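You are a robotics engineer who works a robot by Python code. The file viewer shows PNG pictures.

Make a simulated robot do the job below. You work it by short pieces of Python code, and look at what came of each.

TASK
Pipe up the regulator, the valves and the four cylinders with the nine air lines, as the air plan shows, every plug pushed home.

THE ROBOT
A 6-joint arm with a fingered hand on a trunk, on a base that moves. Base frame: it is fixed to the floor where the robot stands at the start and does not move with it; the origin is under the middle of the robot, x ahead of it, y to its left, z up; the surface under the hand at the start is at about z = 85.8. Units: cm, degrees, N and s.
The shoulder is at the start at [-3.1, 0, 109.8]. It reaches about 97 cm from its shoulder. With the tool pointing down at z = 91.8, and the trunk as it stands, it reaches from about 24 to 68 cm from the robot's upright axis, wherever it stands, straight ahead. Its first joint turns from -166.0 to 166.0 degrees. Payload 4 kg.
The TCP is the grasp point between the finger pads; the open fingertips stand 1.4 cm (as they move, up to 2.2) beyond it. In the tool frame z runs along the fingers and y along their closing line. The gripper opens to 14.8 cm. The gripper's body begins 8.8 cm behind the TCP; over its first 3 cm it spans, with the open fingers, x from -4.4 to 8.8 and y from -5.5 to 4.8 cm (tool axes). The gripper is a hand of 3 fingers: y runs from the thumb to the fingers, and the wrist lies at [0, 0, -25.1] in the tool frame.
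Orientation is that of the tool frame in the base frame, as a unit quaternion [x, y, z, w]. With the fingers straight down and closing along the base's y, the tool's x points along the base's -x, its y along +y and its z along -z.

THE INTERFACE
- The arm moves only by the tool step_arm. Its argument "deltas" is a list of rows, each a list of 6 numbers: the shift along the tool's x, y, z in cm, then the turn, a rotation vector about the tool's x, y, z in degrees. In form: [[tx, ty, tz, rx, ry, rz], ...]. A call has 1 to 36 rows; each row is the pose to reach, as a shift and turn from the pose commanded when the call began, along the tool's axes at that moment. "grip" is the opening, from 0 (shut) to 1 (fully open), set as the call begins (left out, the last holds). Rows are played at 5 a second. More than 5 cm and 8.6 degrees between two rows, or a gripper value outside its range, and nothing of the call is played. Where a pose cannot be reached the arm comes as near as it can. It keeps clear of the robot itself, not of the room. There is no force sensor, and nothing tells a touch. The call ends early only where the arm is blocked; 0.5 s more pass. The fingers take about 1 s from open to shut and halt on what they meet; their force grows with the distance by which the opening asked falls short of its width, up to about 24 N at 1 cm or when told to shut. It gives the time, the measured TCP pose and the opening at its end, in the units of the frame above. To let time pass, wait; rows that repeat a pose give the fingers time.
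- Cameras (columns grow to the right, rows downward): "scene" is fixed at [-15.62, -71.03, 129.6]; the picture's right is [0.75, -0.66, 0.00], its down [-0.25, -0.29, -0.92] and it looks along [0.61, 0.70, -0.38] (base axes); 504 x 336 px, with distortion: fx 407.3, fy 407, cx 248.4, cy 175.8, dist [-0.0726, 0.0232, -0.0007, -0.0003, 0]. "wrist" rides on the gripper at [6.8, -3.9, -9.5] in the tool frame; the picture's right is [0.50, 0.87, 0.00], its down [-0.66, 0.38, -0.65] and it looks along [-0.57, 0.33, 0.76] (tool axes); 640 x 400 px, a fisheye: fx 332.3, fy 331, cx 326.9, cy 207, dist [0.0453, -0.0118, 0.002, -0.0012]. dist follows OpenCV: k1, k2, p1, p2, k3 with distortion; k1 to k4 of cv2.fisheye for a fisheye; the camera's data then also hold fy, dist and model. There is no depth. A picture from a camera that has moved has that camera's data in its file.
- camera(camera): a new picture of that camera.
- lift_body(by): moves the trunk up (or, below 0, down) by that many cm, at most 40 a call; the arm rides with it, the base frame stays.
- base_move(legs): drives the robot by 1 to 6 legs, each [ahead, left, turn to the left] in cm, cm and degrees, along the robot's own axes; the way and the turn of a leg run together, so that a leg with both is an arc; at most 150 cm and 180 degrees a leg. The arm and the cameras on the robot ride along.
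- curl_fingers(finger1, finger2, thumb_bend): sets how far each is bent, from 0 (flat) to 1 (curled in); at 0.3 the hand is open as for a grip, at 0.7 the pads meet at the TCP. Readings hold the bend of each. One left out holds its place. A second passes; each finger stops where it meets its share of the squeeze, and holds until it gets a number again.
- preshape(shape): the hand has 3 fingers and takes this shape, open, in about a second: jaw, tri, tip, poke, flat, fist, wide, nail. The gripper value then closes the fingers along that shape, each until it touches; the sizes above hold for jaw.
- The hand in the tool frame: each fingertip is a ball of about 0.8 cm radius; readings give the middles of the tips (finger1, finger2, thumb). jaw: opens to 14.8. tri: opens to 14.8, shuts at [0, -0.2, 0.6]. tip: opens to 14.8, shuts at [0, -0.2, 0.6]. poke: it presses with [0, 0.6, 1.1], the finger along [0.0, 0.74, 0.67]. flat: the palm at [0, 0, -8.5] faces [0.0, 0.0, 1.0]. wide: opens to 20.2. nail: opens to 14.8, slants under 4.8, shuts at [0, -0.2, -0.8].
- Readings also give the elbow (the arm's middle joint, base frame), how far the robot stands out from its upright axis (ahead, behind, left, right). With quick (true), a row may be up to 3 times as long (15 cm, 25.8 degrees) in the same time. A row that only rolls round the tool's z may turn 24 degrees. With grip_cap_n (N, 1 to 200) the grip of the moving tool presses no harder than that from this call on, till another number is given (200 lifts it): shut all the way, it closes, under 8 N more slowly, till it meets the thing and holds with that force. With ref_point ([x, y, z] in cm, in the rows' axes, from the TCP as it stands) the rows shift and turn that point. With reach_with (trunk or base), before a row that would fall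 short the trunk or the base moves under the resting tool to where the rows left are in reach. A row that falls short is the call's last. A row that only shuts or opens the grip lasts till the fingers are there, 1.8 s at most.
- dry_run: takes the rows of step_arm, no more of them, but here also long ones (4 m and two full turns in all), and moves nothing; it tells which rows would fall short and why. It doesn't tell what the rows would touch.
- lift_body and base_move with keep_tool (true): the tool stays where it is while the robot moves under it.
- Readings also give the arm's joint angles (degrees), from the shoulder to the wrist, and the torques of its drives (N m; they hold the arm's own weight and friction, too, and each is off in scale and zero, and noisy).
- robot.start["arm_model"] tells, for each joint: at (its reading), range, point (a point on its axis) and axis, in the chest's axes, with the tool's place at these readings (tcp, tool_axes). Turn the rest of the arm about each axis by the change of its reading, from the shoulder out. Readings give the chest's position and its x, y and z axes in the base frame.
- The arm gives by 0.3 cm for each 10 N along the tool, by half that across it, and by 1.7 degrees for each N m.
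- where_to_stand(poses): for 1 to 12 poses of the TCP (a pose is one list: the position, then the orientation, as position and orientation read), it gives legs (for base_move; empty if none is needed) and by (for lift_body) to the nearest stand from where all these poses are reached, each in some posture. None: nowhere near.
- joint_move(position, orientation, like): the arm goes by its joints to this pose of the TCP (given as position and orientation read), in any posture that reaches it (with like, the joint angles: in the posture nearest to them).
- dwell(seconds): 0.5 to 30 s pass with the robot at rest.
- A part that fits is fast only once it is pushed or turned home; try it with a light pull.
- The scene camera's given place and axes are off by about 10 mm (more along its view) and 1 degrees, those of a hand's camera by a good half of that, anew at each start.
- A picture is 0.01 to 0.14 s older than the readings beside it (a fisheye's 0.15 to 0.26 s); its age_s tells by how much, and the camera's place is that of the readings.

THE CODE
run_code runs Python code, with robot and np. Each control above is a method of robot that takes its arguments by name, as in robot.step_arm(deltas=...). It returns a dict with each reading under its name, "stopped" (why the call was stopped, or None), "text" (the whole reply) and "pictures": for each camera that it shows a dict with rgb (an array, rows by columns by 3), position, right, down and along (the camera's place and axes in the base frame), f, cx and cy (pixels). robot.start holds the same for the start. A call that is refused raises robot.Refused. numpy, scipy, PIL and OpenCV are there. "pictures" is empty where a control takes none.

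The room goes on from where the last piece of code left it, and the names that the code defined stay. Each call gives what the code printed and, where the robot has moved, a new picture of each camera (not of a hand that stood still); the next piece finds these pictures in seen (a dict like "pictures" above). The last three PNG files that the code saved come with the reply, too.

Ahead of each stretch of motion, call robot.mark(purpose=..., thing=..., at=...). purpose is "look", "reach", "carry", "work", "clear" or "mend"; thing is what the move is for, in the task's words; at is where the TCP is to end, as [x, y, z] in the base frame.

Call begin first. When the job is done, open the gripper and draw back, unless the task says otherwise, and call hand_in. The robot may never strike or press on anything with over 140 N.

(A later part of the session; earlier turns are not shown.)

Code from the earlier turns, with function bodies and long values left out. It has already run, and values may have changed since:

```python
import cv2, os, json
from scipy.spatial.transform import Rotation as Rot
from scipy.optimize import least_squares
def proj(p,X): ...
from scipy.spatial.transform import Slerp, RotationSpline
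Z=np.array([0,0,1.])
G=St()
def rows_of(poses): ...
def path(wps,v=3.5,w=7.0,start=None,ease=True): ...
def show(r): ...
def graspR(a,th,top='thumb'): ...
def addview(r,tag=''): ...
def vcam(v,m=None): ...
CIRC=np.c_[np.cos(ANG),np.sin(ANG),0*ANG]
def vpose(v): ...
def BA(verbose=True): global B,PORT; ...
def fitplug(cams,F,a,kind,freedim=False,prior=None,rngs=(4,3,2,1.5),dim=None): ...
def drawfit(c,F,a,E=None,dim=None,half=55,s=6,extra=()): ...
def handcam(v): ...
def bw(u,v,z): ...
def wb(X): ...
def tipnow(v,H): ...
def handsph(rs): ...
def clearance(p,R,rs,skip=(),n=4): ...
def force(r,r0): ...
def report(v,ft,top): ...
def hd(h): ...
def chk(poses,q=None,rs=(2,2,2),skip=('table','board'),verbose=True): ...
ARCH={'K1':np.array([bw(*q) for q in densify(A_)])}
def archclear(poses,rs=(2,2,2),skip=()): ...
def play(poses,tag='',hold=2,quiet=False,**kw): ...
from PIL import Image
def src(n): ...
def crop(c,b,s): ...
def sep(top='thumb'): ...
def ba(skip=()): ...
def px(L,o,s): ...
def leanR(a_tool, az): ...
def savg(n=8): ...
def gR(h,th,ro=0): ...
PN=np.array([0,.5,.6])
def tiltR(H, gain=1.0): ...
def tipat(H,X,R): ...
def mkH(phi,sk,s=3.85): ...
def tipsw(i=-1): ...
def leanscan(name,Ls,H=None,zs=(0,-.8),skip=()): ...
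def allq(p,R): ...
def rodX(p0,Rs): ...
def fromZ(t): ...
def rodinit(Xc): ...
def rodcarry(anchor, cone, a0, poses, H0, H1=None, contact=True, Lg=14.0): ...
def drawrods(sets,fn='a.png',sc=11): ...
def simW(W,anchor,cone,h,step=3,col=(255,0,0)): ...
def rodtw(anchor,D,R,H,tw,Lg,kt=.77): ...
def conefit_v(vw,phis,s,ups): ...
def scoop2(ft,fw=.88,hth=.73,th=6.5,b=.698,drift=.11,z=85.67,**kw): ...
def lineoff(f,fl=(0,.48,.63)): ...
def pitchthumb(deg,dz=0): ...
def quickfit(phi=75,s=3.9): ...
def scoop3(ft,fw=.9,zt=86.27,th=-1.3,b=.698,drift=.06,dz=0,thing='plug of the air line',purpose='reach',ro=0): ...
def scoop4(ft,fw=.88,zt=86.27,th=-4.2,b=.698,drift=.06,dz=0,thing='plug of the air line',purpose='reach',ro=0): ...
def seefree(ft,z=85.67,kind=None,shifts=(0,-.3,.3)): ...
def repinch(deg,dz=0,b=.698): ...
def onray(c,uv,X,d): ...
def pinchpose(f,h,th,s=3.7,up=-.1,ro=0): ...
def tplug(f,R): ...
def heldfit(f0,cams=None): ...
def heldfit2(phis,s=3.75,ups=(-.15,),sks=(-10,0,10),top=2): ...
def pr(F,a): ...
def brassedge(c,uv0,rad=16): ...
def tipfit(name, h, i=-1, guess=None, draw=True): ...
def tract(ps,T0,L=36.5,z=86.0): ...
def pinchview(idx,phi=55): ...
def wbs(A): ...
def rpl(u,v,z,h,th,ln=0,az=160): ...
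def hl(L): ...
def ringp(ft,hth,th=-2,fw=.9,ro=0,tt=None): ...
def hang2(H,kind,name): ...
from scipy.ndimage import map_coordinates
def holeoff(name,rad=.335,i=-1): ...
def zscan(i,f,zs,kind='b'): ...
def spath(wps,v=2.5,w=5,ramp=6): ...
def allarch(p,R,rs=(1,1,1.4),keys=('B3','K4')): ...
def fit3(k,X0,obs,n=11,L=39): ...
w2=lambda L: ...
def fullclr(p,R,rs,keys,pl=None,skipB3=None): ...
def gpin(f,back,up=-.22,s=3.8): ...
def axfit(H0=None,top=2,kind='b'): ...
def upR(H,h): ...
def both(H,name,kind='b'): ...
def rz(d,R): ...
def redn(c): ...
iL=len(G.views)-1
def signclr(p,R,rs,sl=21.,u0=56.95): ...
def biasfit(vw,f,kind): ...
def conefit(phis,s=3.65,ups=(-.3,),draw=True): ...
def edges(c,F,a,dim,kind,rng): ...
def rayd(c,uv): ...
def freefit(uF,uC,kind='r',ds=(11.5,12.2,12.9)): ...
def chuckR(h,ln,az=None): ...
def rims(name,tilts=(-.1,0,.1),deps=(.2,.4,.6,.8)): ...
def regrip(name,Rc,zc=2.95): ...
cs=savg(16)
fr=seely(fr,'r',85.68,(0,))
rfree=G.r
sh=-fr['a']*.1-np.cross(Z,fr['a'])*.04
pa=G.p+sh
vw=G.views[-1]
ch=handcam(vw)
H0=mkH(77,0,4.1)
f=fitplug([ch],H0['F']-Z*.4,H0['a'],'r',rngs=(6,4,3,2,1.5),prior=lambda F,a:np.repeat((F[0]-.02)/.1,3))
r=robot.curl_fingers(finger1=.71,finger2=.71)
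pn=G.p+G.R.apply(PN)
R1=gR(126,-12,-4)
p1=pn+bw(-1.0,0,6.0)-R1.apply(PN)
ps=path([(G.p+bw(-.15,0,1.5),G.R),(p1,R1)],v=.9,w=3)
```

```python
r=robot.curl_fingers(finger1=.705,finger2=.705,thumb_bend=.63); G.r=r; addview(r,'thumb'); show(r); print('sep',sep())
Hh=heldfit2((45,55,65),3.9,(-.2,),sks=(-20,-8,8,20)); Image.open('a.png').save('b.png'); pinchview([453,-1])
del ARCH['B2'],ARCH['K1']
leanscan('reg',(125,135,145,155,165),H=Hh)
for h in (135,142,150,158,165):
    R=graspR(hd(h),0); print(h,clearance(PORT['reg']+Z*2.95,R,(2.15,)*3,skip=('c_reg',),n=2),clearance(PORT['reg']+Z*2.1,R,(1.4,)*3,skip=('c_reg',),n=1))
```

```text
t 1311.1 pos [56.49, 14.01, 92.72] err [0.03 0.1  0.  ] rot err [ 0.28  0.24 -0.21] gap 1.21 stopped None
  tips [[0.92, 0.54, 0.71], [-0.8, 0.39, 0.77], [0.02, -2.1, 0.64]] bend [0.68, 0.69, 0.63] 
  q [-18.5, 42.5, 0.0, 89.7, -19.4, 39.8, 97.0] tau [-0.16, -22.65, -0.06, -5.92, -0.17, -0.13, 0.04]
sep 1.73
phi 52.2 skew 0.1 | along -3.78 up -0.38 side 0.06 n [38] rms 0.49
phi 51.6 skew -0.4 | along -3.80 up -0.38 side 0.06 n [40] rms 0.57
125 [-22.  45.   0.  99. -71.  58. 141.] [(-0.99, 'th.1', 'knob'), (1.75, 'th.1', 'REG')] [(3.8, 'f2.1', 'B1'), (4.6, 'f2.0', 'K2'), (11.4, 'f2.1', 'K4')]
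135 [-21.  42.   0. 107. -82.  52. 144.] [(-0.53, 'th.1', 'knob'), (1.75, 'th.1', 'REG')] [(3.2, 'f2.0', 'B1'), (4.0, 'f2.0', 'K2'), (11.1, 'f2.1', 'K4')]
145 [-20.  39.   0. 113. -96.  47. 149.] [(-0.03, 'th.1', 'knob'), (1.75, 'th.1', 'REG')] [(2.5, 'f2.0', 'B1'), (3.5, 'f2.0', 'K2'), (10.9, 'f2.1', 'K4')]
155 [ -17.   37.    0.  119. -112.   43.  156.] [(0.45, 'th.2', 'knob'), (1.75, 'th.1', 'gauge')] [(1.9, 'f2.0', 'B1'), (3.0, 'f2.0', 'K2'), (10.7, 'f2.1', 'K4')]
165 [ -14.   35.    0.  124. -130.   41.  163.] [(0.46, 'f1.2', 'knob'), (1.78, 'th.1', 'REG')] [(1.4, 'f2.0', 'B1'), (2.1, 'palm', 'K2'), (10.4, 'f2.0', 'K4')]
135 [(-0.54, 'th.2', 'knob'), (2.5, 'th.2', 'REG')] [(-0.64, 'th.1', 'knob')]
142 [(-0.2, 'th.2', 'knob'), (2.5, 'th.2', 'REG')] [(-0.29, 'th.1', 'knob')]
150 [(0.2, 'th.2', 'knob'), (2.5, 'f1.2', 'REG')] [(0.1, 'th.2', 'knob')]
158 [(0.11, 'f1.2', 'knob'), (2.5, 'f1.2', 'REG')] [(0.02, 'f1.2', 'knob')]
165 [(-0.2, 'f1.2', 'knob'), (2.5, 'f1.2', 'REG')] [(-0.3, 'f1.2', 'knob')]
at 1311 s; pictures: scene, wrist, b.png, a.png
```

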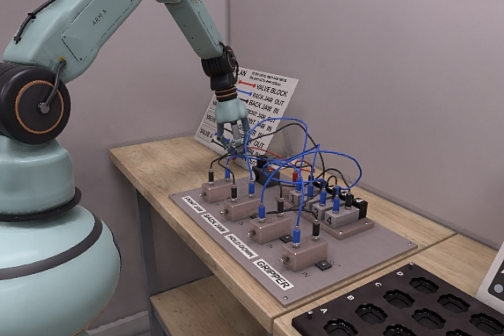

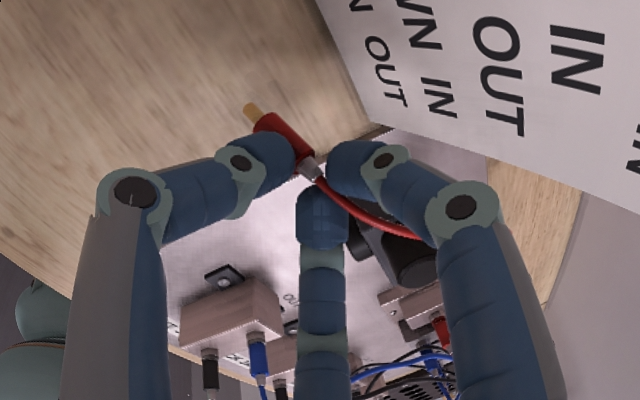

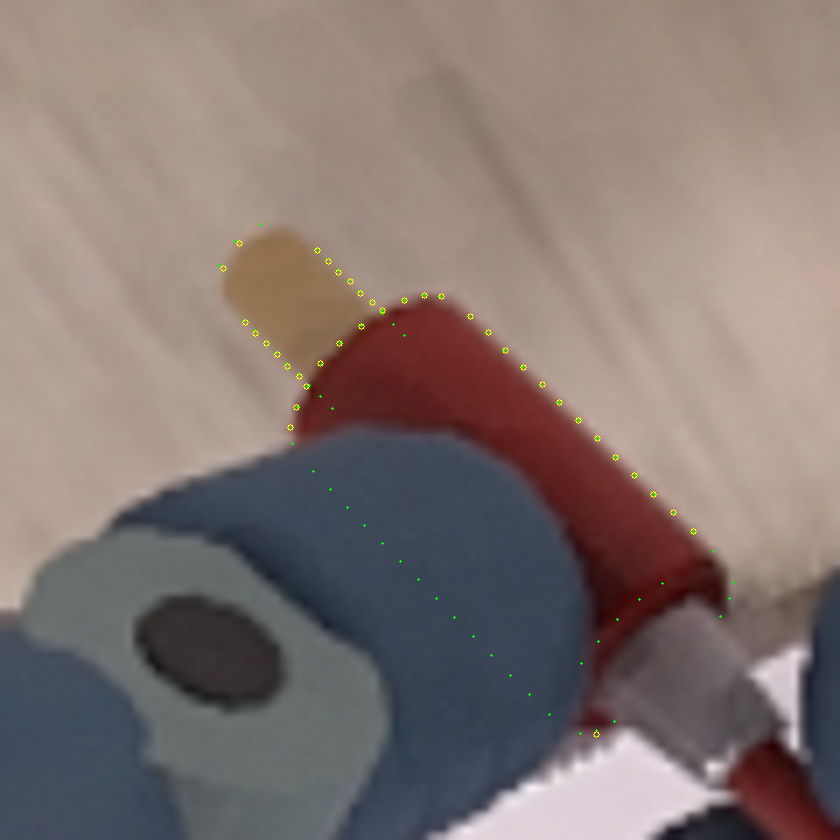

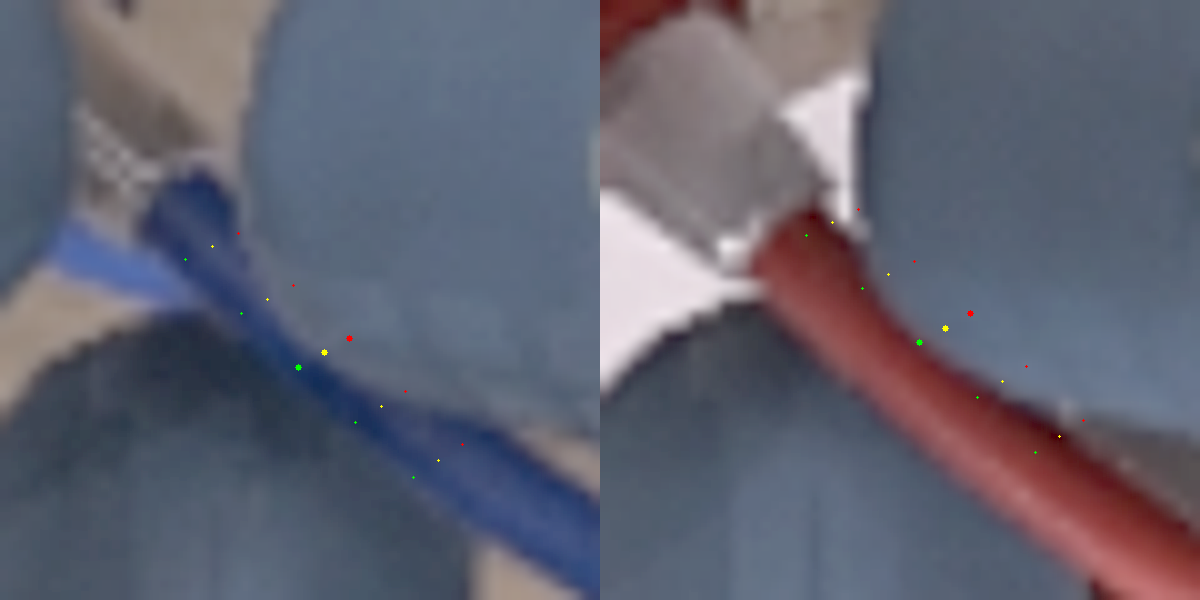

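```python
tags=[v['tag'] for v in G.views]; cA=vcam(G.views[iL]); il=len(tags)-1-tags[::-1].index('lift'); cB=vcam(G.views[il])
imA=crop(cA,(90,55,180,145),8); imB=crop(cB,(370,215,460,305),8)
Image.fromarray(np.hstack([imA,imB])).save('a.png')
K=np.array([55.5,14.5,94.]); 
def ring(c,K,r): return proj(c,bw(*K)+CIRC*r)
for im,c,o in ((imA,cA,(90,55)),(imB,cB,(370,215))):
    pass
ims=[]
for im,c,o in ((imA,cA,(90,55)),(imB,cB,(370,215))):
    im=np.ascontiguousarray(im)
    for q in (ring(c,K,1.5)-o+.5)*8: cv2.circle(im,(int(q[0]),int(q[1])),2,(0,255,0),-1)
    ims.append(im)
Image.fromarray(np.hstack(ims)).save('a.png')
```

```text
at 1311 s; pictures: a.png
```

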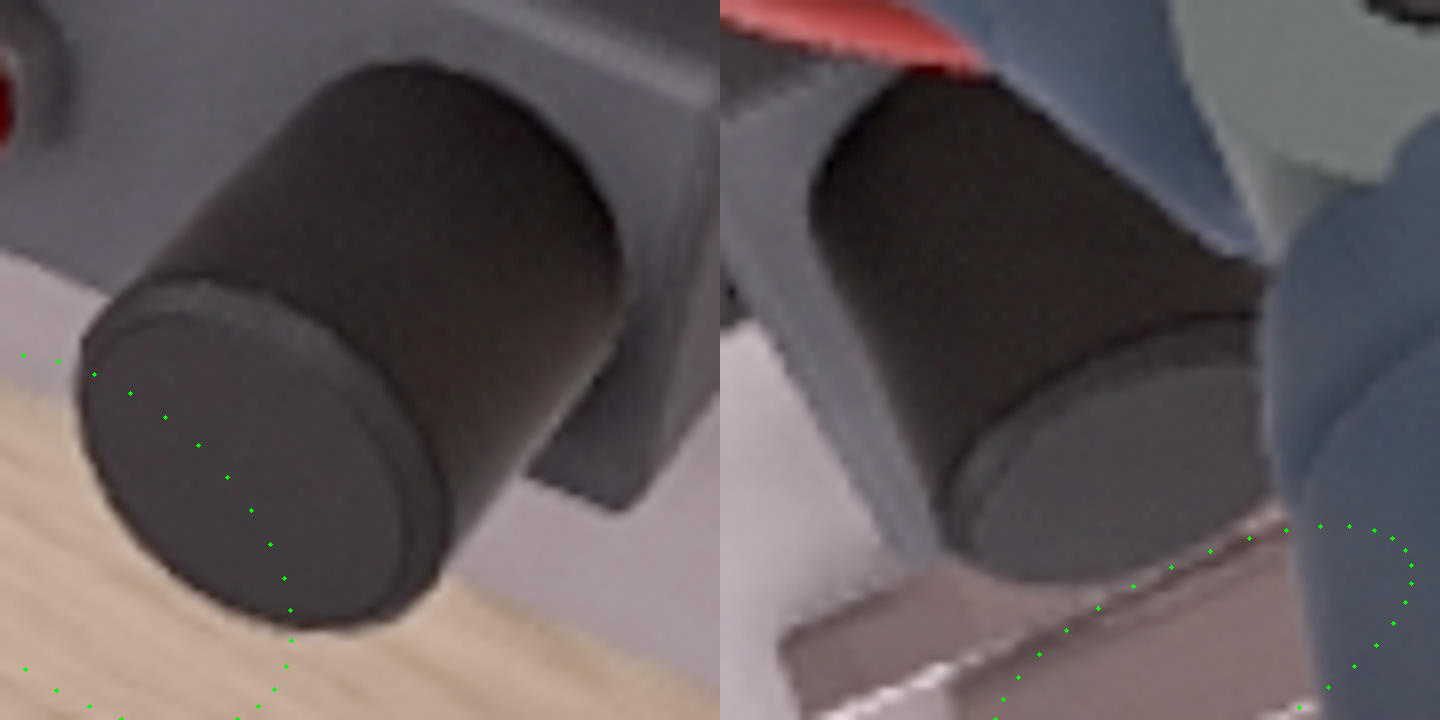

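```python
A_=px([(75,400),(110,305),(190,277),(300,305),(400,400),(450,510),(425,600),(330,632),(220,610),(120,520)],(90,55),8)
B_=px([(225,500),(265,420),(360,345),(460,312),(245,565),(340,583),(430,562)],(370,215),8)
CC=np.c_[np.cos(np.linspace(0,2*np.pi,361)),np.sin(np.linspace(0,2*np.pi,361)),np.zeros(361)]
def fk(x):
    o=[]
    for c,Q_ in ((cA,A_),(cB,B_)):
        u=proj(c,bw(*x[:3])+CC*x[3]); o+=list(np.linalg.norm(Q_[:,None]-u[None],axis=2).min(1))
    return np.array(o)
so=least_squares(fk,[55.7,14.3,92.8,1.3]); KN=so.x; print(KN,np.round(so.fun,1),wb(PORT['reg']))
def knobclr(p,R,rs):
    S,N=handsph(rs); X=p+R.apply(S[:,:3])-bw(*KN[:3]); dr=np.hypot(X[:,0],X[:,1])-KN[3]; dz=X[:,2]-.15
    d=np.where((dr>0)&(dz>0),np.hypot(dr,dz),np.maximum(dr,dz))-S[:,3]; j=d.argmin(); return round(float(d[j]),2),N[j]
P=PORT['reg']; tipT=Hh['F']+Hh['a']*1.2
for L in (135,145,150,155,160):
    R=leanR(Hh['a'],L); Rv=graspR(hd(L),0)
    print(L,[knobclr(P+Z*z-R.apply(tipT),R,(1,1,2.1)) for z in (0,-1.4)],knobclr(P+Z*2.95,Rv,(2.15,)*3),knobclr(P+Z*2.1,Rv,(1.4,)*3))
```

```text
[55.74 14.94 92.58  1.5 ] [0.5 0.4 0.2 0.4 0.5 0.2 0.5 0.8 0.6 0.2 0.5 0.5 1.1 0.3 0.4 0.7 0.8] [55.73 10.74 90.7 ]
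135 [(0.73, 'th.1'), (0.6, 'th.1')] (0.76, 'th.2') (0.59, 'th.2')
145 [(1.24, 'th.2'), (1.12, 'th.2')] (1.14, 'th.2') (1.01, 'th.2')
150 [(1.48, 'th.2'), (1.33, 'th.2')] (1.31, 'f1.2') (1.19, 'f1.2')
155 [(1.68, 'th.2'), (1.54, 'th.2')] (1.12, 'f1.2') (1.0, 'f1.2')
160 [(1.86, 'th.2'), (1.7, 'th.2')] (0.94, 'f1.2') (0.79, 'f1.2')
at 1311 s; pictures: none, as the robot has not moved
```

```python
R1=leanR(Hh['a'],150); sl=Slerp([0,1],Rot.concatenate([G.R,R1]))
def atpn(X,R): return (X-R.apply(PN),R)
g=tipat(Hh,P+Z*1.3,R1); pnE=g[0]+g[1].apply(PN)
wp=[atpn(bw(52.6,21.2,96.3),sl(.3)),atpn(bw(53.0,15.5,99.2),sl(.75)),atpn(pnE+bw(-.3,.4,1.3),sl(.98)),g]
ps=spath(wp,v=1.3,w=4,ramp=3); Q=chk(ps,rs=(1,1,2.1),skip=('table','board','sign','knob'))
print([knobclr(p,R,(1,1,2.1))[0] for p,R in ps]); print([wb(p+R.apply(tipT)).round(1).tolist() for p,R in ps[::2]]); print(archclear(ps,rs=(1,1,2.1),skip=('B3','B4'))[:2])
print(robot.dry_run(deltas=rows_of(ps))['text'][:60])
robot.mark(purpose='carry',thing='red air line to the regulator',at=g[0].tolist())
play(ps,tag='over reg',hold=2); print('sep',sep()); ba(); Hh2=heldfit2((45,55),3.85,(-.3,),sks=(-12,0,12))
cs=savg(8); Image.fromarray(crop(cs,(190,90,390,240),7)).save('b.png')
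```

```text
Traceback (most recent call last):
  File "code860", line 5, in <module>
    ps=spath(wp,v=1.3,w=4,ramp=3); Q=chk(ps,rs=(1,1,2.1),skip=('table','board','sign','knob'))
                                     ~~~^^^^^^^^^^^^^^^^^^^^^^^^^^^^^^^^^^^^^^^^^^^^^^^^^^^^^^
  File "code75", line 23, in chk
    Q=ikpath(poses,q); mar=np.minimum(Q[:,:7]-RNG[:,0],RNG[:,1]-Q[:,:7]); mar[:,2]=99
  File "code75", line 17, in ikpath
    pp,RR,J,_=fk(q,r); e=np.r_[p-pp,(R*RR.inv()).as_rotvec()*20]
              ~~^^^^^
TypeError: fk() takes 1 positional argument but 2 were given
at 1311 s; pictures: none, as the robot has not moved
```

```python
import linecache,re
hits=[]
for k in range(1,860):
    L_=linecache.getlines('code%d'%k)
    for j,l in enumerate(L_):
        if l.startswith('def fk('): hits.append((k,j))
print(hits)
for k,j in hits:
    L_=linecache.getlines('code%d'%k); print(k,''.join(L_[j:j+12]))
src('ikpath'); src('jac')
```

```text
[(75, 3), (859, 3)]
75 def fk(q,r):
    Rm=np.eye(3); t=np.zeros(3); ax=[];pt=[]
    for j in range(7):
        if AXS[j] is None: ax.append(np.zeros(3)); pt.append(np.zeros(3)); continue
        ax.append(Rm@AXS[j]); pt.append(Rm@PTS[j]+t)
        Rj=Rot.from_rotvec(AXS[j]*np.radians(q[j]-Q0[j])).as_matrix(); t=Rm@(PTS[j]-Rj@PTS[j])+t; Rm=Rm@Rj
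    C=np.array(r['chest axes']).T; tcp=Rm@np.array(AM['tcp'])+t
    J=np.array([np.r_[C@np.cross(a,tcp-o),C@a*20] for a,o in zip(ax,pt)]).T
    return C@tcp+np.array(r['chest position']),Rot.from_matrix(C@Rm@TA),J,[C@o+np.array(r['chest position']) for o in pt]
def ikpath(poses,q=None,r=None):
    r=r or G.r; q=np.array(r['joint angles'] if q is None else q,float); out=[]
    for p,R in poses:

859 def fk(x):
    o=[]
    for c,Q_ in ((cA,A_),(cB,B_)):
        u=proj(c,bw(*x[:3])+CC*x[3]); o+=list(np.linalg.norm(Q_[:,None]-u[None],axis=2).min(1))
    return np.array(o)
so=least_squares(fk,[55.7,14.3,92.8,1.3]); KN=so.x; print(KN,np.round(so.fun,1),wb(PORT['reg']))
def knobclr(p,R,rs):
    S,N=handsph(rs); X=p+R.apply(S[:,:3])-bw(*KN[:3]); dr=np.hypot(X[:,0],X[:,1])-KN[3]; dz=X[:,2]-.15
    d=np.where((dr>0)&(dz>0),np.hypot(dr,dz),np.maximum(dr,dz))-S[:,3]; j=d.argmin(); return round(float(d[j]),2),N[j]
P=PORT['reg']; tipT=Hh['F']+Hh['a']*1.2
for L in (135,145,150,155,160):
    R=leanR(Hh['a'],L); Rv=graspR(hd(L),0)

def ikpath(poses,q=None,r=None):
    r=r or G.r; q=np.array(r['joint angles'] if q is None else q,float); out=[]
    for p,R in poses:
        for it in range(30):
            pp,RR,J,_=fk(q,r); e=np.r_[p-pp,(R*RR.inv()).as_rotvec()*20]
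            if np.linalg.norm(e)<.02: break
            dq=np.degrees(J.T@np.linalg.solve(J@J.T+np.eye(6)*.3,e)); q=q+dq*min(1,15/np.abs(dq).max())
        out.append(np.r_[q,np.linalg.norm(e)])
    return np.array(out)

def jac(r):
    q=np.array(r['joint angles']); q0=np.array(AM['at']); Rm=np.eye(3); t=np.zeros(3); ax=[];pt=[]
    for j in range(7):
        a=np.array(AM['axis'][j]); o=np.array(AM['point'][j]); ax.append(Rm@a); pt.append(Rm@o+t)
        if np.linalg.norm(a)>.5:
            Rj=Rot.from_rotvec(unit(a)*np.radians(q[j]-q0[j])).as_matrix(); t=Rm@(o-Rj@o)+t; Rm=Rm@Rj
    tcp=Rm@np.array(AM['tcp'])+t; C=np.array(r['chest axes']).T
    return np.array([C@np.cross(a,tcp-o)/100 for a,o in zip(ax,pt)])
at 1311 s; pictures: none, as the robot has not moved
```

```python
exec(''.join(linecache.getlines('code75')[3:12]),globals())
Q=chk(ps,rs=(1,1,2.1),skip=('table','board','sign','knob'))
kc=[knobclr(p,R,(1,1,2.1))[0] for p,R in ps]; print(kc); print([wb(p+R.apply(tipT)).round(1).tolist() for p,R in ps[::2]]); print(archclear(ps,rs=(1,1,2.1),skip=('B3','B4'))[:2])
txt=robot.dry_run(deltas=rows_of(ps))['text']; print(txt[:60])
tk=min(np.hypot(*(p+R.apply(Hh['F']+Hh['a']*s)-bw(*KN[:3]))[:2])-1.5-.65 if (p+R.apply(Hh['F']+Hh['a']*s))[2]<93.4 else 9 for p,R in ps for s in (1.2,0,-1)); print('plug-knob',tk)
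assert min(kc)>.8 and tk>.3 and txt.startswith('every row')
robot.mark(purpose='carry',thing='red air line to the regulator',at=g[0].tolist())
play(ps,tag='over reg',hold=2); print('sep',sep()); ba(); Hh2=heldfit2((45,55),3.85,(-.3,),sks=(-12,0,12))
cs=savg(8); Image.fromarray(crop(cs,(190,90,390,240),7)).save('b.png')
```

```text
rows 18 end q [ -19.   36.    0.  117. -103.   45.  151.] min margin [140.  76.  99.  30.  61.  70.  21.] min q6 39 max step 7 err 0.02 clear ((3.48, 'th.2', 'c_reg'), 17)
[4.28, 4.48, 4.85, 5.28, 5.48, 5.52, 5.5, 5.53, 5.6, 5.18, 4.74, 4.32, 3.94, 3.67, 3.3, 2.75, 2.31, 2.18]
[[51.9, 25.6, 88.7], [51.5, 25.0, 90.0], [51.1, 23.7, 91.8], [51.3, 21.7, 93.0], [51.7, 19.1, 93.9], [52.3, 16.3, 94.2], [53.5, 13.8, 94.0], [55.1, 11.5, 93.5], [55.7, 10.7, 92.2]]
[(3.2, 'f2.0', 'K2', 17), (3.7, 'f2.0', 'B1', 14)]
every row is in reach
fingertips at the last pose, as now be
plug-knob 1.9335287543446094
t 1315.5 pos [56.33, 1.67, 97.12] err [0.08 0.17 0.05] rot err [ 0.06  0.16 -0.12] gap 1.25 stopped None
  tips [[0.92, 0.54, 0.71], [-0.8, 0.39, 0.77], [0.02, -2.1, 0.64]] bend [0.68, 0.69, 0.62] 
  q [-18.8, 36.2, 0.0, 116.7, -102.4, 44.9, 150.3] tau [-0.23, -18.59, -0.11, -4.38, -0.38, 0.66, 0.09]
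sep 1.73
phi 52.9 skew 10.5 | along -3.74 up -0.51 side 0.06 n [44] rms 0.52
phi 52.5 skew 10.3 | along -3.74 up -0.52 side 0.06 n [45] rms 0.56
at 1316 s; pictures: scene, wrist, a.png, b.png
```

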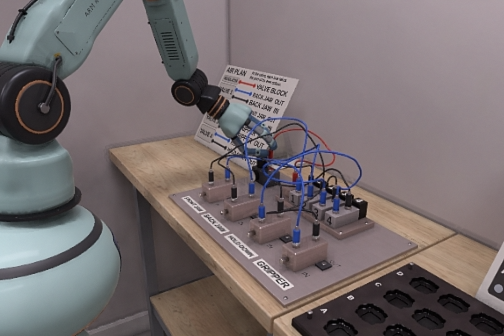

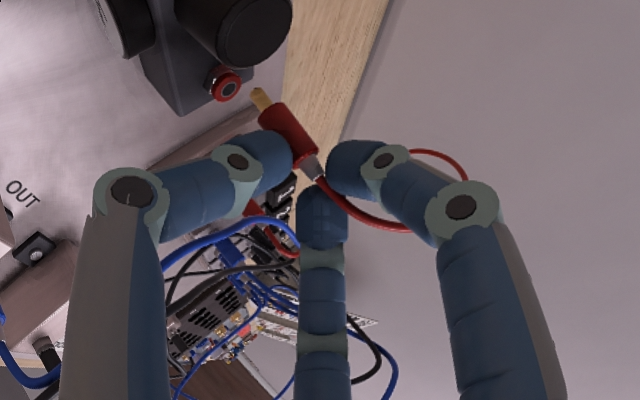

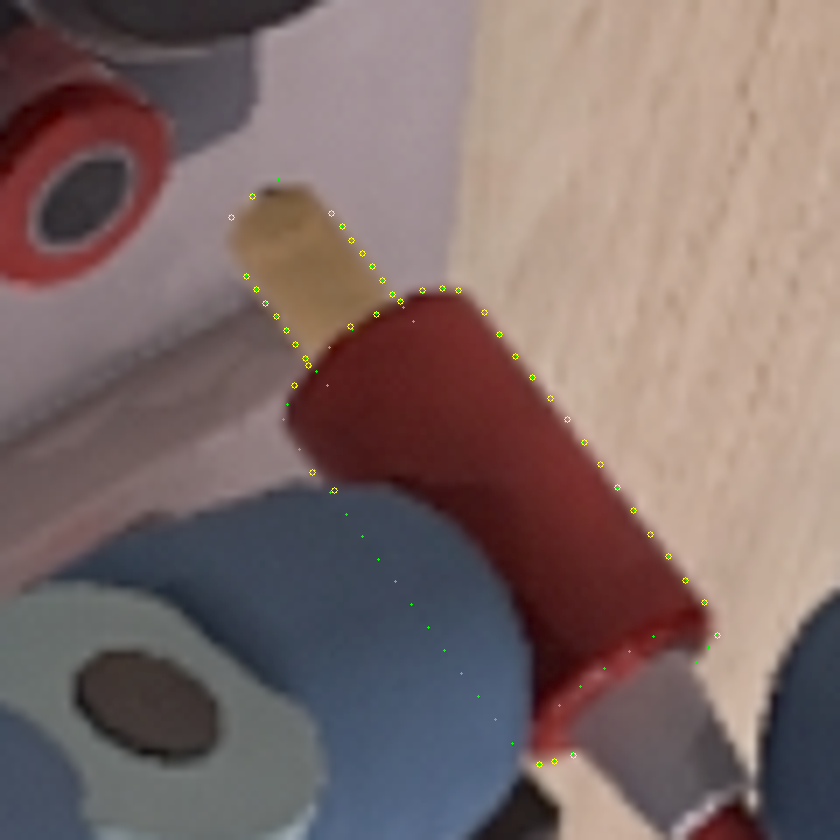

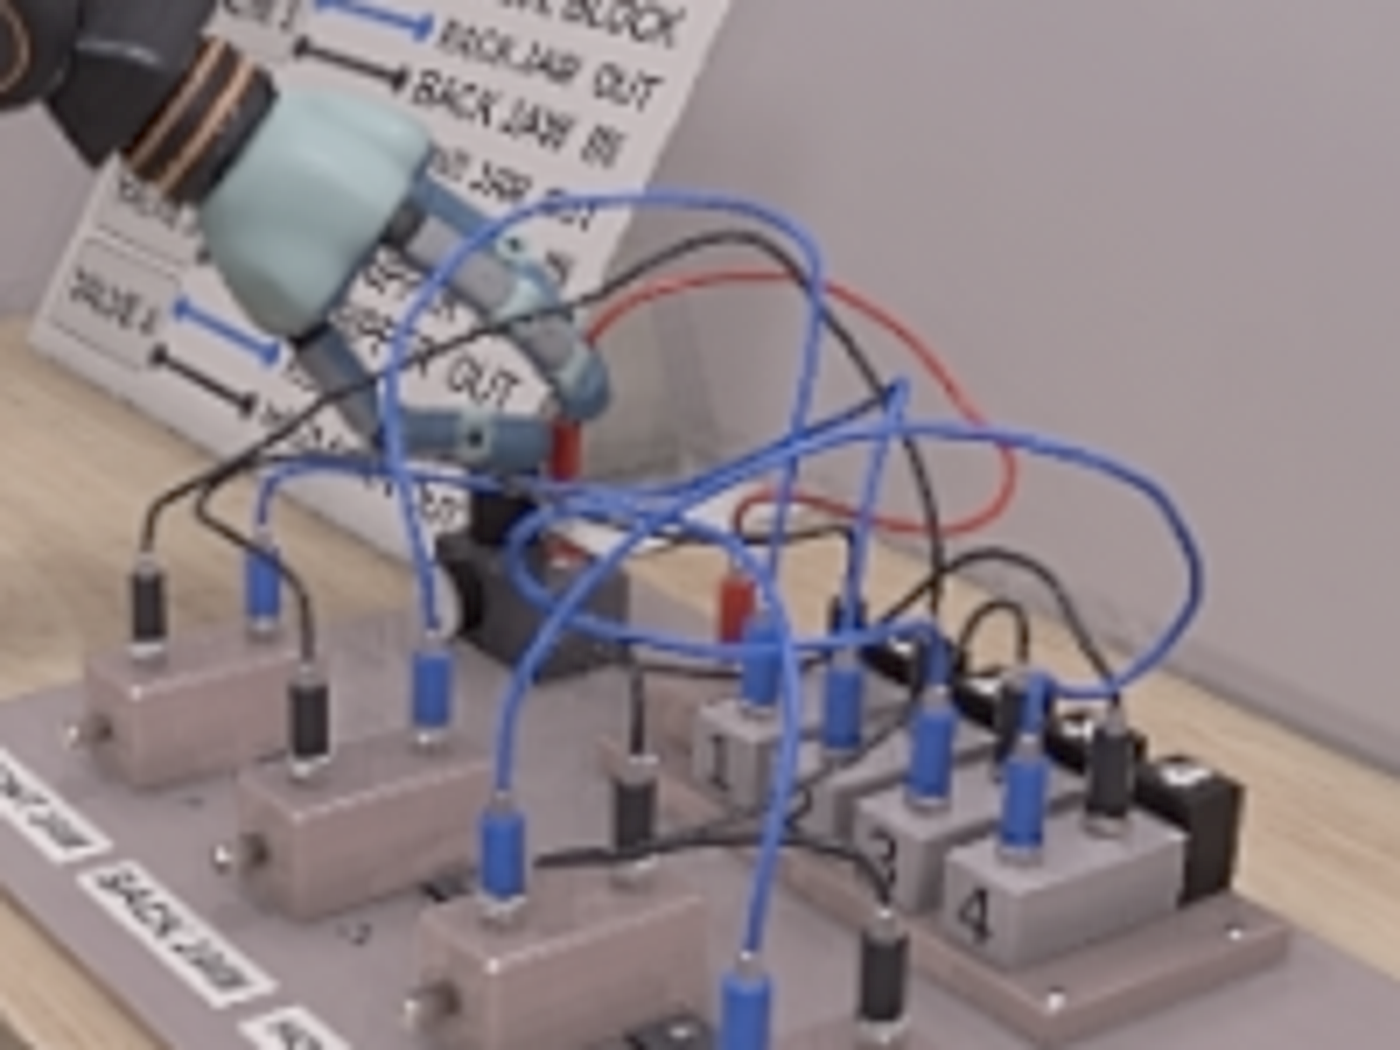

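```python
H=hang2(Hh2,'r','reg'); print(H); Image.open('a.png').save('c.png')
vw=G.views[-1]; p,R=vpose(vw); print('wrist only tip',wb(p+R.apply(Hh2['F']+Hh2['a']*1.2)-P),wb(R.apply(Hh2['a'])),'cam',wb(vcam(vw)['position']-P))
c=vcam(vw); im=np.ascontiguousarray(crop(c,(200,60,280,140),10))
for j in range(0,36,2):
    q=(proj(c,P+CIRC[j]*.335)-[200,60]+.5)*10; cv2.circle(im,(int(q[0]),int(q[1])),2,(0,255,0),-1)
Image.fromarray(im).save('b.png')
```

```text
198 tip-port [0.39 0.75 1.39] axis [ 0.08  0.16 -0.98] [44, 36] 0.58 along 3.80
195 tip-port [0.39 0.75 1.39] axis [ 0.08  0.16 -0.98] [44, 35] 0.59 along 3.80
192 tip-port [0.39 0.74 1.39] axis [ 0.08  0.16 -0.98] [44, 35] 0.60 along 3.79
{'F': array([ 0.73, -2.75,  2.68]), 'a': array([ 0.18, -0.79,  0.59]), 'dim': {'rb': 0.628, 'Lb': 2.32, 'rt': 0.296, 'Lt': 1.2}, 'sd': array([0.01, 0.03, 0.02, 0.02, 0.01]), 'E': [[(11, array([264.5 , 130.53]), array([-0.81,  0.59]), 0.4), (12, array([261.18, 128.24]), array([-0.81,  0.59]), 0.4), (14, array([316.77, 146.28]), array([ 0.8 , -0.61]), 0.4), (15, array([314.11, 143.13]), array([ 0.8 , -0.61]), 0.4), (16, array([311.78, 139.76]), array([ 0.79, -0.61]), 0.4), (17, array([309.23, 136.59]), array([ 0.79, -0.61]), 0.4), (18, array([306.91, 133.28]), array([ 0.79, -0.61]), 0.4), (19, array([304.66, 129.94]), array([ 0.79, -0.61]), 0.4), (20, array([302.19, 126.81]), array([ 0.79, -0.61]), 0.4), (21, array([299.88, 123.6 ]), array([ 0.79, -0.61]), 0.4), (22, array([297.6 , 120.39]), array([ 0.79, -0.61]), 0.4), (23, array([295.09, 117.4 ]), array([ 0.79, -0.61]), 0.4), (24, array([292.51, 114.51]), array([ 0.79, -0.61]), 0.4), (25, array([290.21, 111.43]), array([ 0.79, -0.61]), 0.4), (26, array([287.9 , 108.41]), array([ 0.79, -0.61]), 0.4), (27, array([285.65, 105.38]), array([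 0.79, -0.61]), 0.4), (28, array([293.75, 169.57]), array([0.13, 0.99]), 0.4), (29, array([295.88, 168.94]), array([0.32, 0.95]), 0.4), (30, array([298.57, 168.04]), array([0.43, 0.9 ]), 0.4), (38, array([318.89, 150.84]), array([0.91, 0.41]), 0.4), (41, array([258.69, 115.52]), array([-0.85, -0.53]), 0.4), (42, array([260.82, 112.75]), array([-0.76, -0.65]), 0.4), (45, array([270.42, 105.43]), array([-0.51, -0.86]), 0.4), (46, array([273.83, 103.62]), array([-0.41, -0.91]), 0.4), (47, array([276.97, 102.1 ]), array([-0.27, -0.96]), 0.4), (48, array([279.87, 101.77]), array([-0.07, -1.  ]), 0.4), (49, array([282.12, 102.06]), array([ 0.25, -0.97]), 0.4), (52, array([260.43, 111.88]), array([-0.8,  0.6]), 0.5), (53, array([259.05, 109.89]), array([-0.8,  0.6]), 0.5), (54, array([257.56, 107.99]), array([-0.8,  0.6]), 0.5), (55, array([256.31, 105.94]), array([-0.8,  0.6]), 0.5), (56, array([254.76, 104.13]), array([-0.8,  0.6]), 0.5), (57, array([253.31, 102.26]), array([-0.8,  0.6]), 0.5), (58, array([251.95, 100.34]), array([-0.8,  0.6]), 0.5), (61, array([272.75, 102.73]), array([ 0.79, -0.61]), 0.5), (62, array([271.41, 100.69]), array([ 0.79, -0.61]), 0.5), (63, array([269.91,  98.81]), array([ 0.79, -0.61]), 0.5), (64, array([268.43,  96.93]), array([ 0.79, -0.61]), 0.5), (65, array([266.92,  95.08]), array([ 0.79, -0.61]), 0.5), (66, array([265.52,  93.17]), array([ 0.79, -0.61]), 0.5), (67, array([264.06,  91.33]), array([ 0.79, -0.61]), 0.5), (68, array([249.68,  91.82]), array([-0.82, -0.57]), 0.5), (69, array([252.65,  88.63]), array([-0.6, -0.8]), 0.5), (70, array([256.67,  87.02]), array([-0.31, -0.95]), 0.5)], [(0, array([272.96, 150.52]), array([1.  , 0.06]), 0.4), (1, array([273.03, 151.06]), array([1.  , 0.06]), 0.4), (2, array([273.03, 151.6 ]), array([1.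  , 0.06]), 0.4), (3, array([273.01, 152.13]), array([1.  , 0.06]), 0.4), (4, array([272.97, 152.67]), array([1.  , 0.06]), 0.4), (5, array([272.93, 153.2 ]), array([1.  , 0.06]), 0.4), (6, array([272.92, 153.73]), array([1.  , 0.06]), 0.4), (7, array([272.89, 154.26]), array([1.  , 0.06]), 0.4), (8, array([272.86, 154.79]), array([1.  , 0.06]), 0.4), (9, array([272.81, 155.32]), array([1.  , 0.06]), 0.4), (10, array([272.77, 155.85]), array([1.  , 0.06]), 0.4), (11, array([272.7 , 156.37]), array([1.  , 0.06]), 0.4), (12, array([272.64, 156.89]), array([1.  , 0.06]), 0.4), (13, array([272.56, 157.42]), array([1.  , 0.06]), 0.4), (14, array([267.75, 150.24]), array([-1.  , -0.05]), 0.4), (15, array([267.92, 150.79]), array([-1.  , -0.05]), 1.0), (16, array([267.97, 151.33]), array([-1.  , -0.05]), 1.0), (17, array([268.08, 151.87]), array([-1.  , -0.05]), 1.0), (21, array([267.9 , 153.99]), array([-1.  , -0.05]), 1.0), (22, array([267.82, 154.52]), array([-1.  , -0.05]), 1.0), (23, array([267.75, 155.05]), array([-1.  , -0.05]), 1.0), (24, array([267.71, 155.57]), array([-1.  , -0.05]), 1.0), (25, array([267.61, 156.1 ]), array([-1.  , -0.05]), 0.4), (26, array([267.68, 156.63]), array([-1.  , -0.05]), 1.0), (27, array([267.67, 157.15]), array([-1.  , -0.05]), 1.0), (36, array([269.01, 149.11]), array([-0.34, -0.94]), 0.4), (37, array([268.7 , 149.42]), array([-0.53, -0.85]), 0.4), (38, array([268.5 , 149.64]), array([-0.75, -0.66]), 0.4), (39, array([272.3 , 158.19]), array([0.77, 0.64]), 1.0), (40, array([272.02, 158.4 ]), array([0.54, 0.84]), 1.0), (41, array([271.6 , 158.49]), array([0.35, 0.94]), 1.0), (42, array([271.14, 158.63]), array([0.2 , 0.98]), 1.0), (43, array([270.6, 158.6]), array([0.07, 1.  ]), 1.0), (44, array([270.05, 158.58]), array([-0.05,  1.  ]), 1.0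), (45, array([269.52, 158.48]), array([-0.17,  0.98]), 1.0), (46, array([269.  , 158.43]), array([-0.3 ,  0.95]), 1.0)]], 'rms': 0.5777345408678976, 'n': [44, 36]}
wrist only tip [0.32 0.87 1.45] [ 0.08  0.16 -0.98] cam [-5.45 10.56  9.07]
at 1316 s; pictures: a.png, c.png, b.png
```

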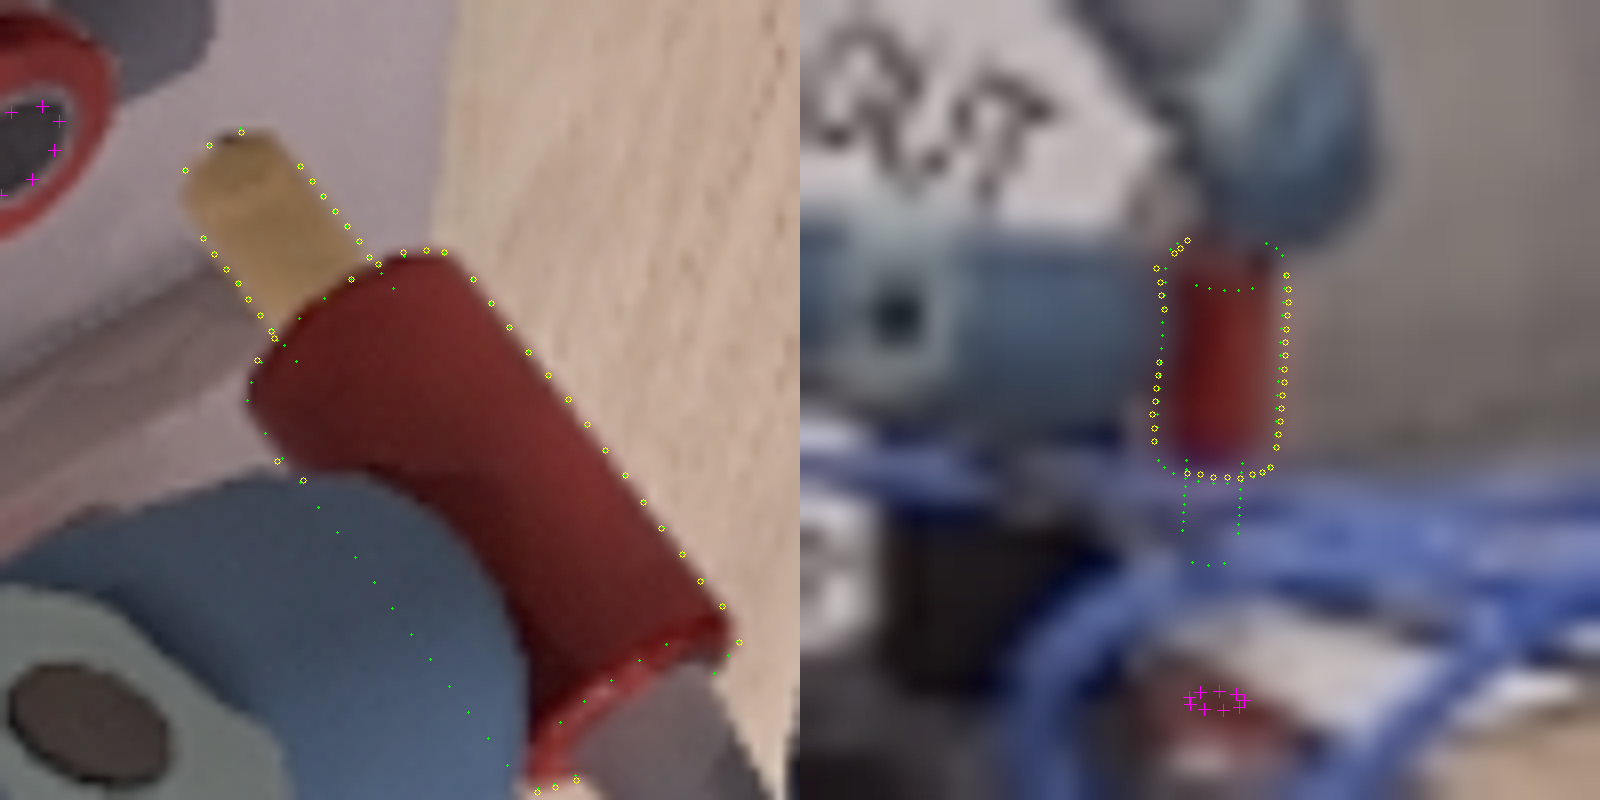

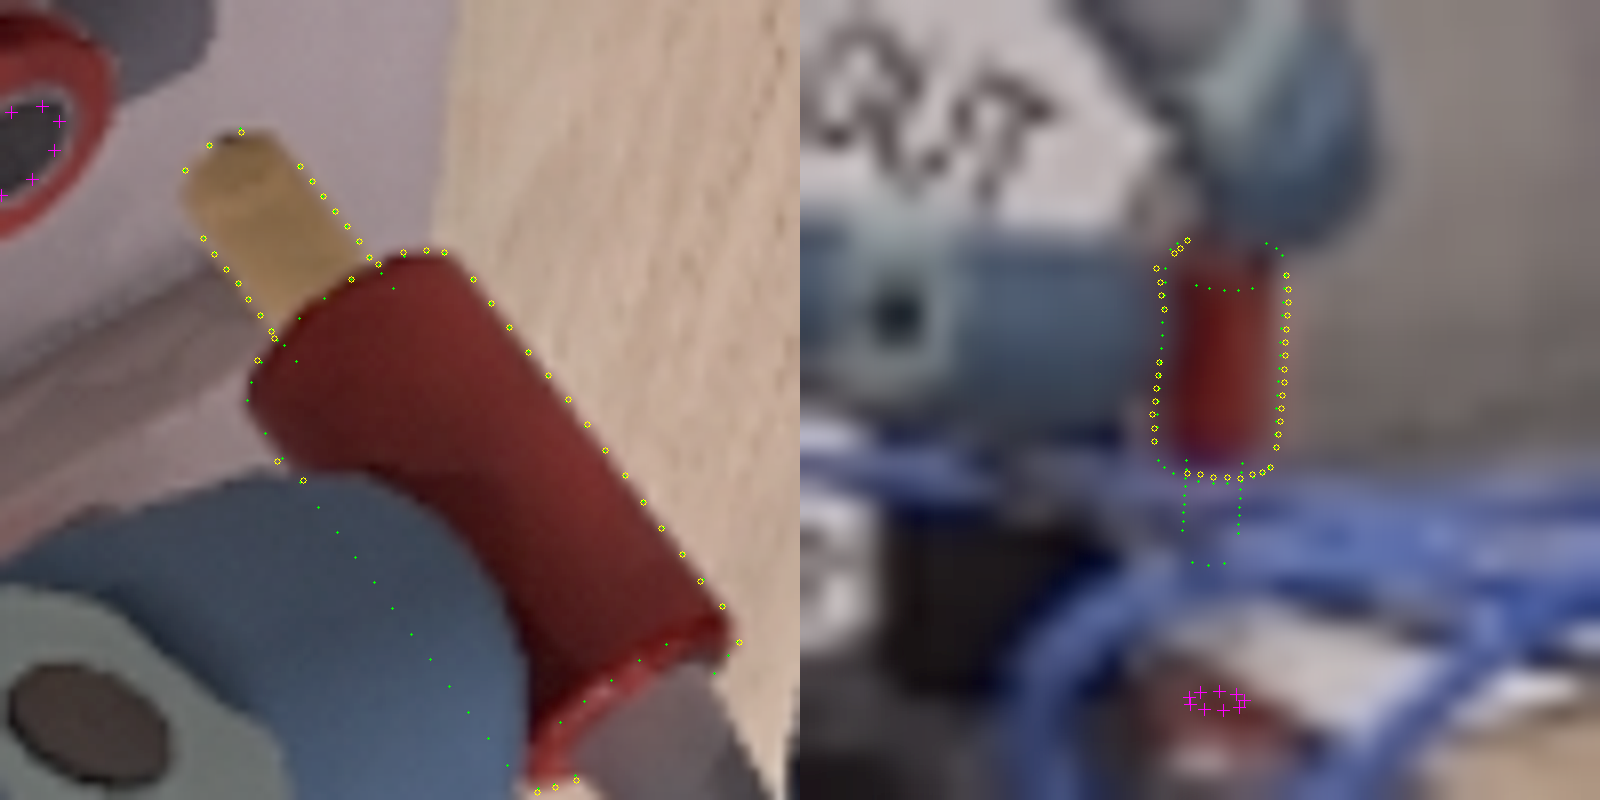

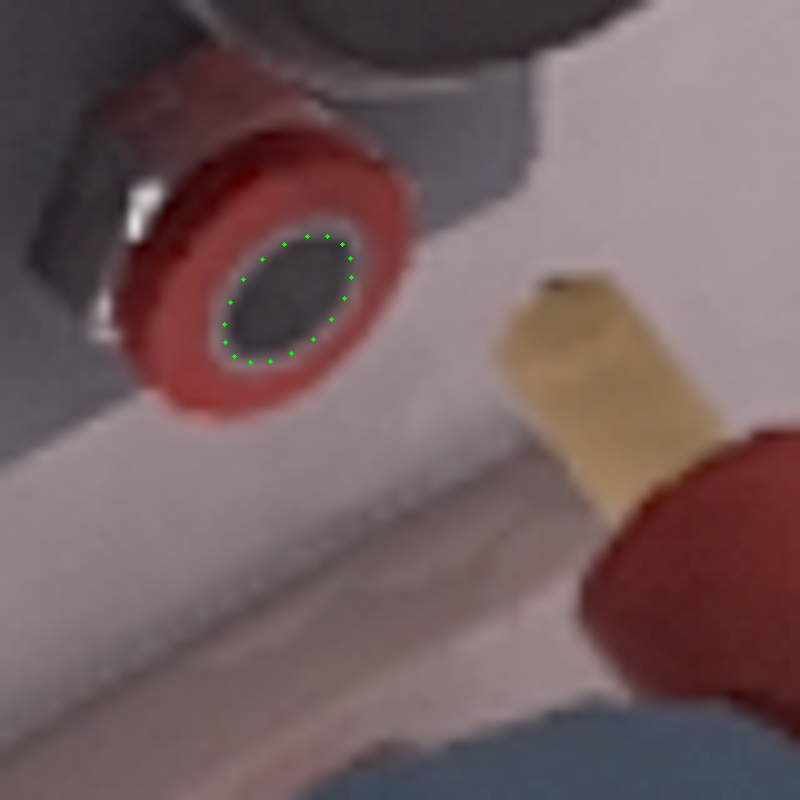

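```python
H=dict(F=H['F'],a=H['a']); R2=tiltR(H,.85); g=tipat(H,P+Z*.55,R2)
ps=path([(g[0]+Z*.3,g[1]),g],v=.6,w=3); Q=chk(ps,rs=(1,1,2.1),skip=('table','board','sign','knob')); print(knobclr(g[0]-Z*1.9,g[1],(1,1,2.1)))
assert abs(Q[-1,6])<168
play(ps,tag='at mouth',quiet=True); ba(['reg']); H=hang2(H,'r','reg'); H=dict(F=H['F'],a=H['a'])
def holefit(name,box=None):
    # centre of the port's mouth from the grey ring's outer edge against the red collar
    P=PORT[name]; c=vcam(G.views[-1]); im=c['rgb'].astype(float); g=im.mean(2); rd_=redn(im); br=im[...,0]-im[...,2]; x=np.zeros(2)
    for rng in (4,3,2):
        C=P+np.r_[x,0]; u=proj(c,C+CIRC*.335); d=u-proj(c,C); d/=np.linalg.norm(d,axis=1)[:,None]; E=[]; ts=np.arange(-rng,rng+.01,.25)
        for j in range(len(u)):
            q=u[j]+ts[:,None]*d[j]; v=map_coordinates(g,[q[:,1],q[:,0]],order=1); b=map_coordinates(im[...,1]-im[...,2],[q[:,1],q[:,0]],order=1); gr=v[4:]-v[:-4]; k=gr.argmax()
            if gr[k]>6 and v[k]<75 and b[max(k-2,0):k+7].max()<9: E.append((j,q[k+2],d[j]))
        so=least_squares(lambda y:np.array([(proj(c,P+np.r_[y,0]+CIRC*.335)[j]-e)@dd for j,e,dd in E]),x,loss='soft_l1',f_scale=.4); x=so.x
    o=np.r_[x,0]; print('hole off',wb(o),len(E),'rms %.2f'%np.sqrt(np.mean(so.fun**2))); return o
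o=holefit('reg'); T,a=tipnow(G.views[-1],H); t=tipfit('reg',(T-P)[2],guess=H)
```

```text
rows 5 end q [-20.  39.   0. 113. -95.  49. 139.] min margin [144.  79.  99.  30.  63.  66.  23.] min q6 45 max step 4 err 0.01 clear ((2.82, 'th.2', 'c_reg'), 4)
(1.74, 'f1.2')
141 tip-port [-0.17  0.22  0.59] axis [-0.02  0.11 -0.99] [37, 15] 0.48 along 3.78
141 tip-port [-0.17  0.21  0.59] axis [-0.03  0.11 -0.99] [36, 16] 0.47 along 3.78
139 tip-port [-0.17  0.21  0.59] axis [-0.03  0.11 -0.99] [36, 16] 0.48 along 3.78
hole off [ 0.02 -0.1   0.  ] 36 rms 0.35
tip-port [-0.22  0.3   0.59] 14 rms 1.00 f-line [ 0.17 -0.28  5.55]
at 1317 s; pictures: scene, wrist, a.png, b.png
```

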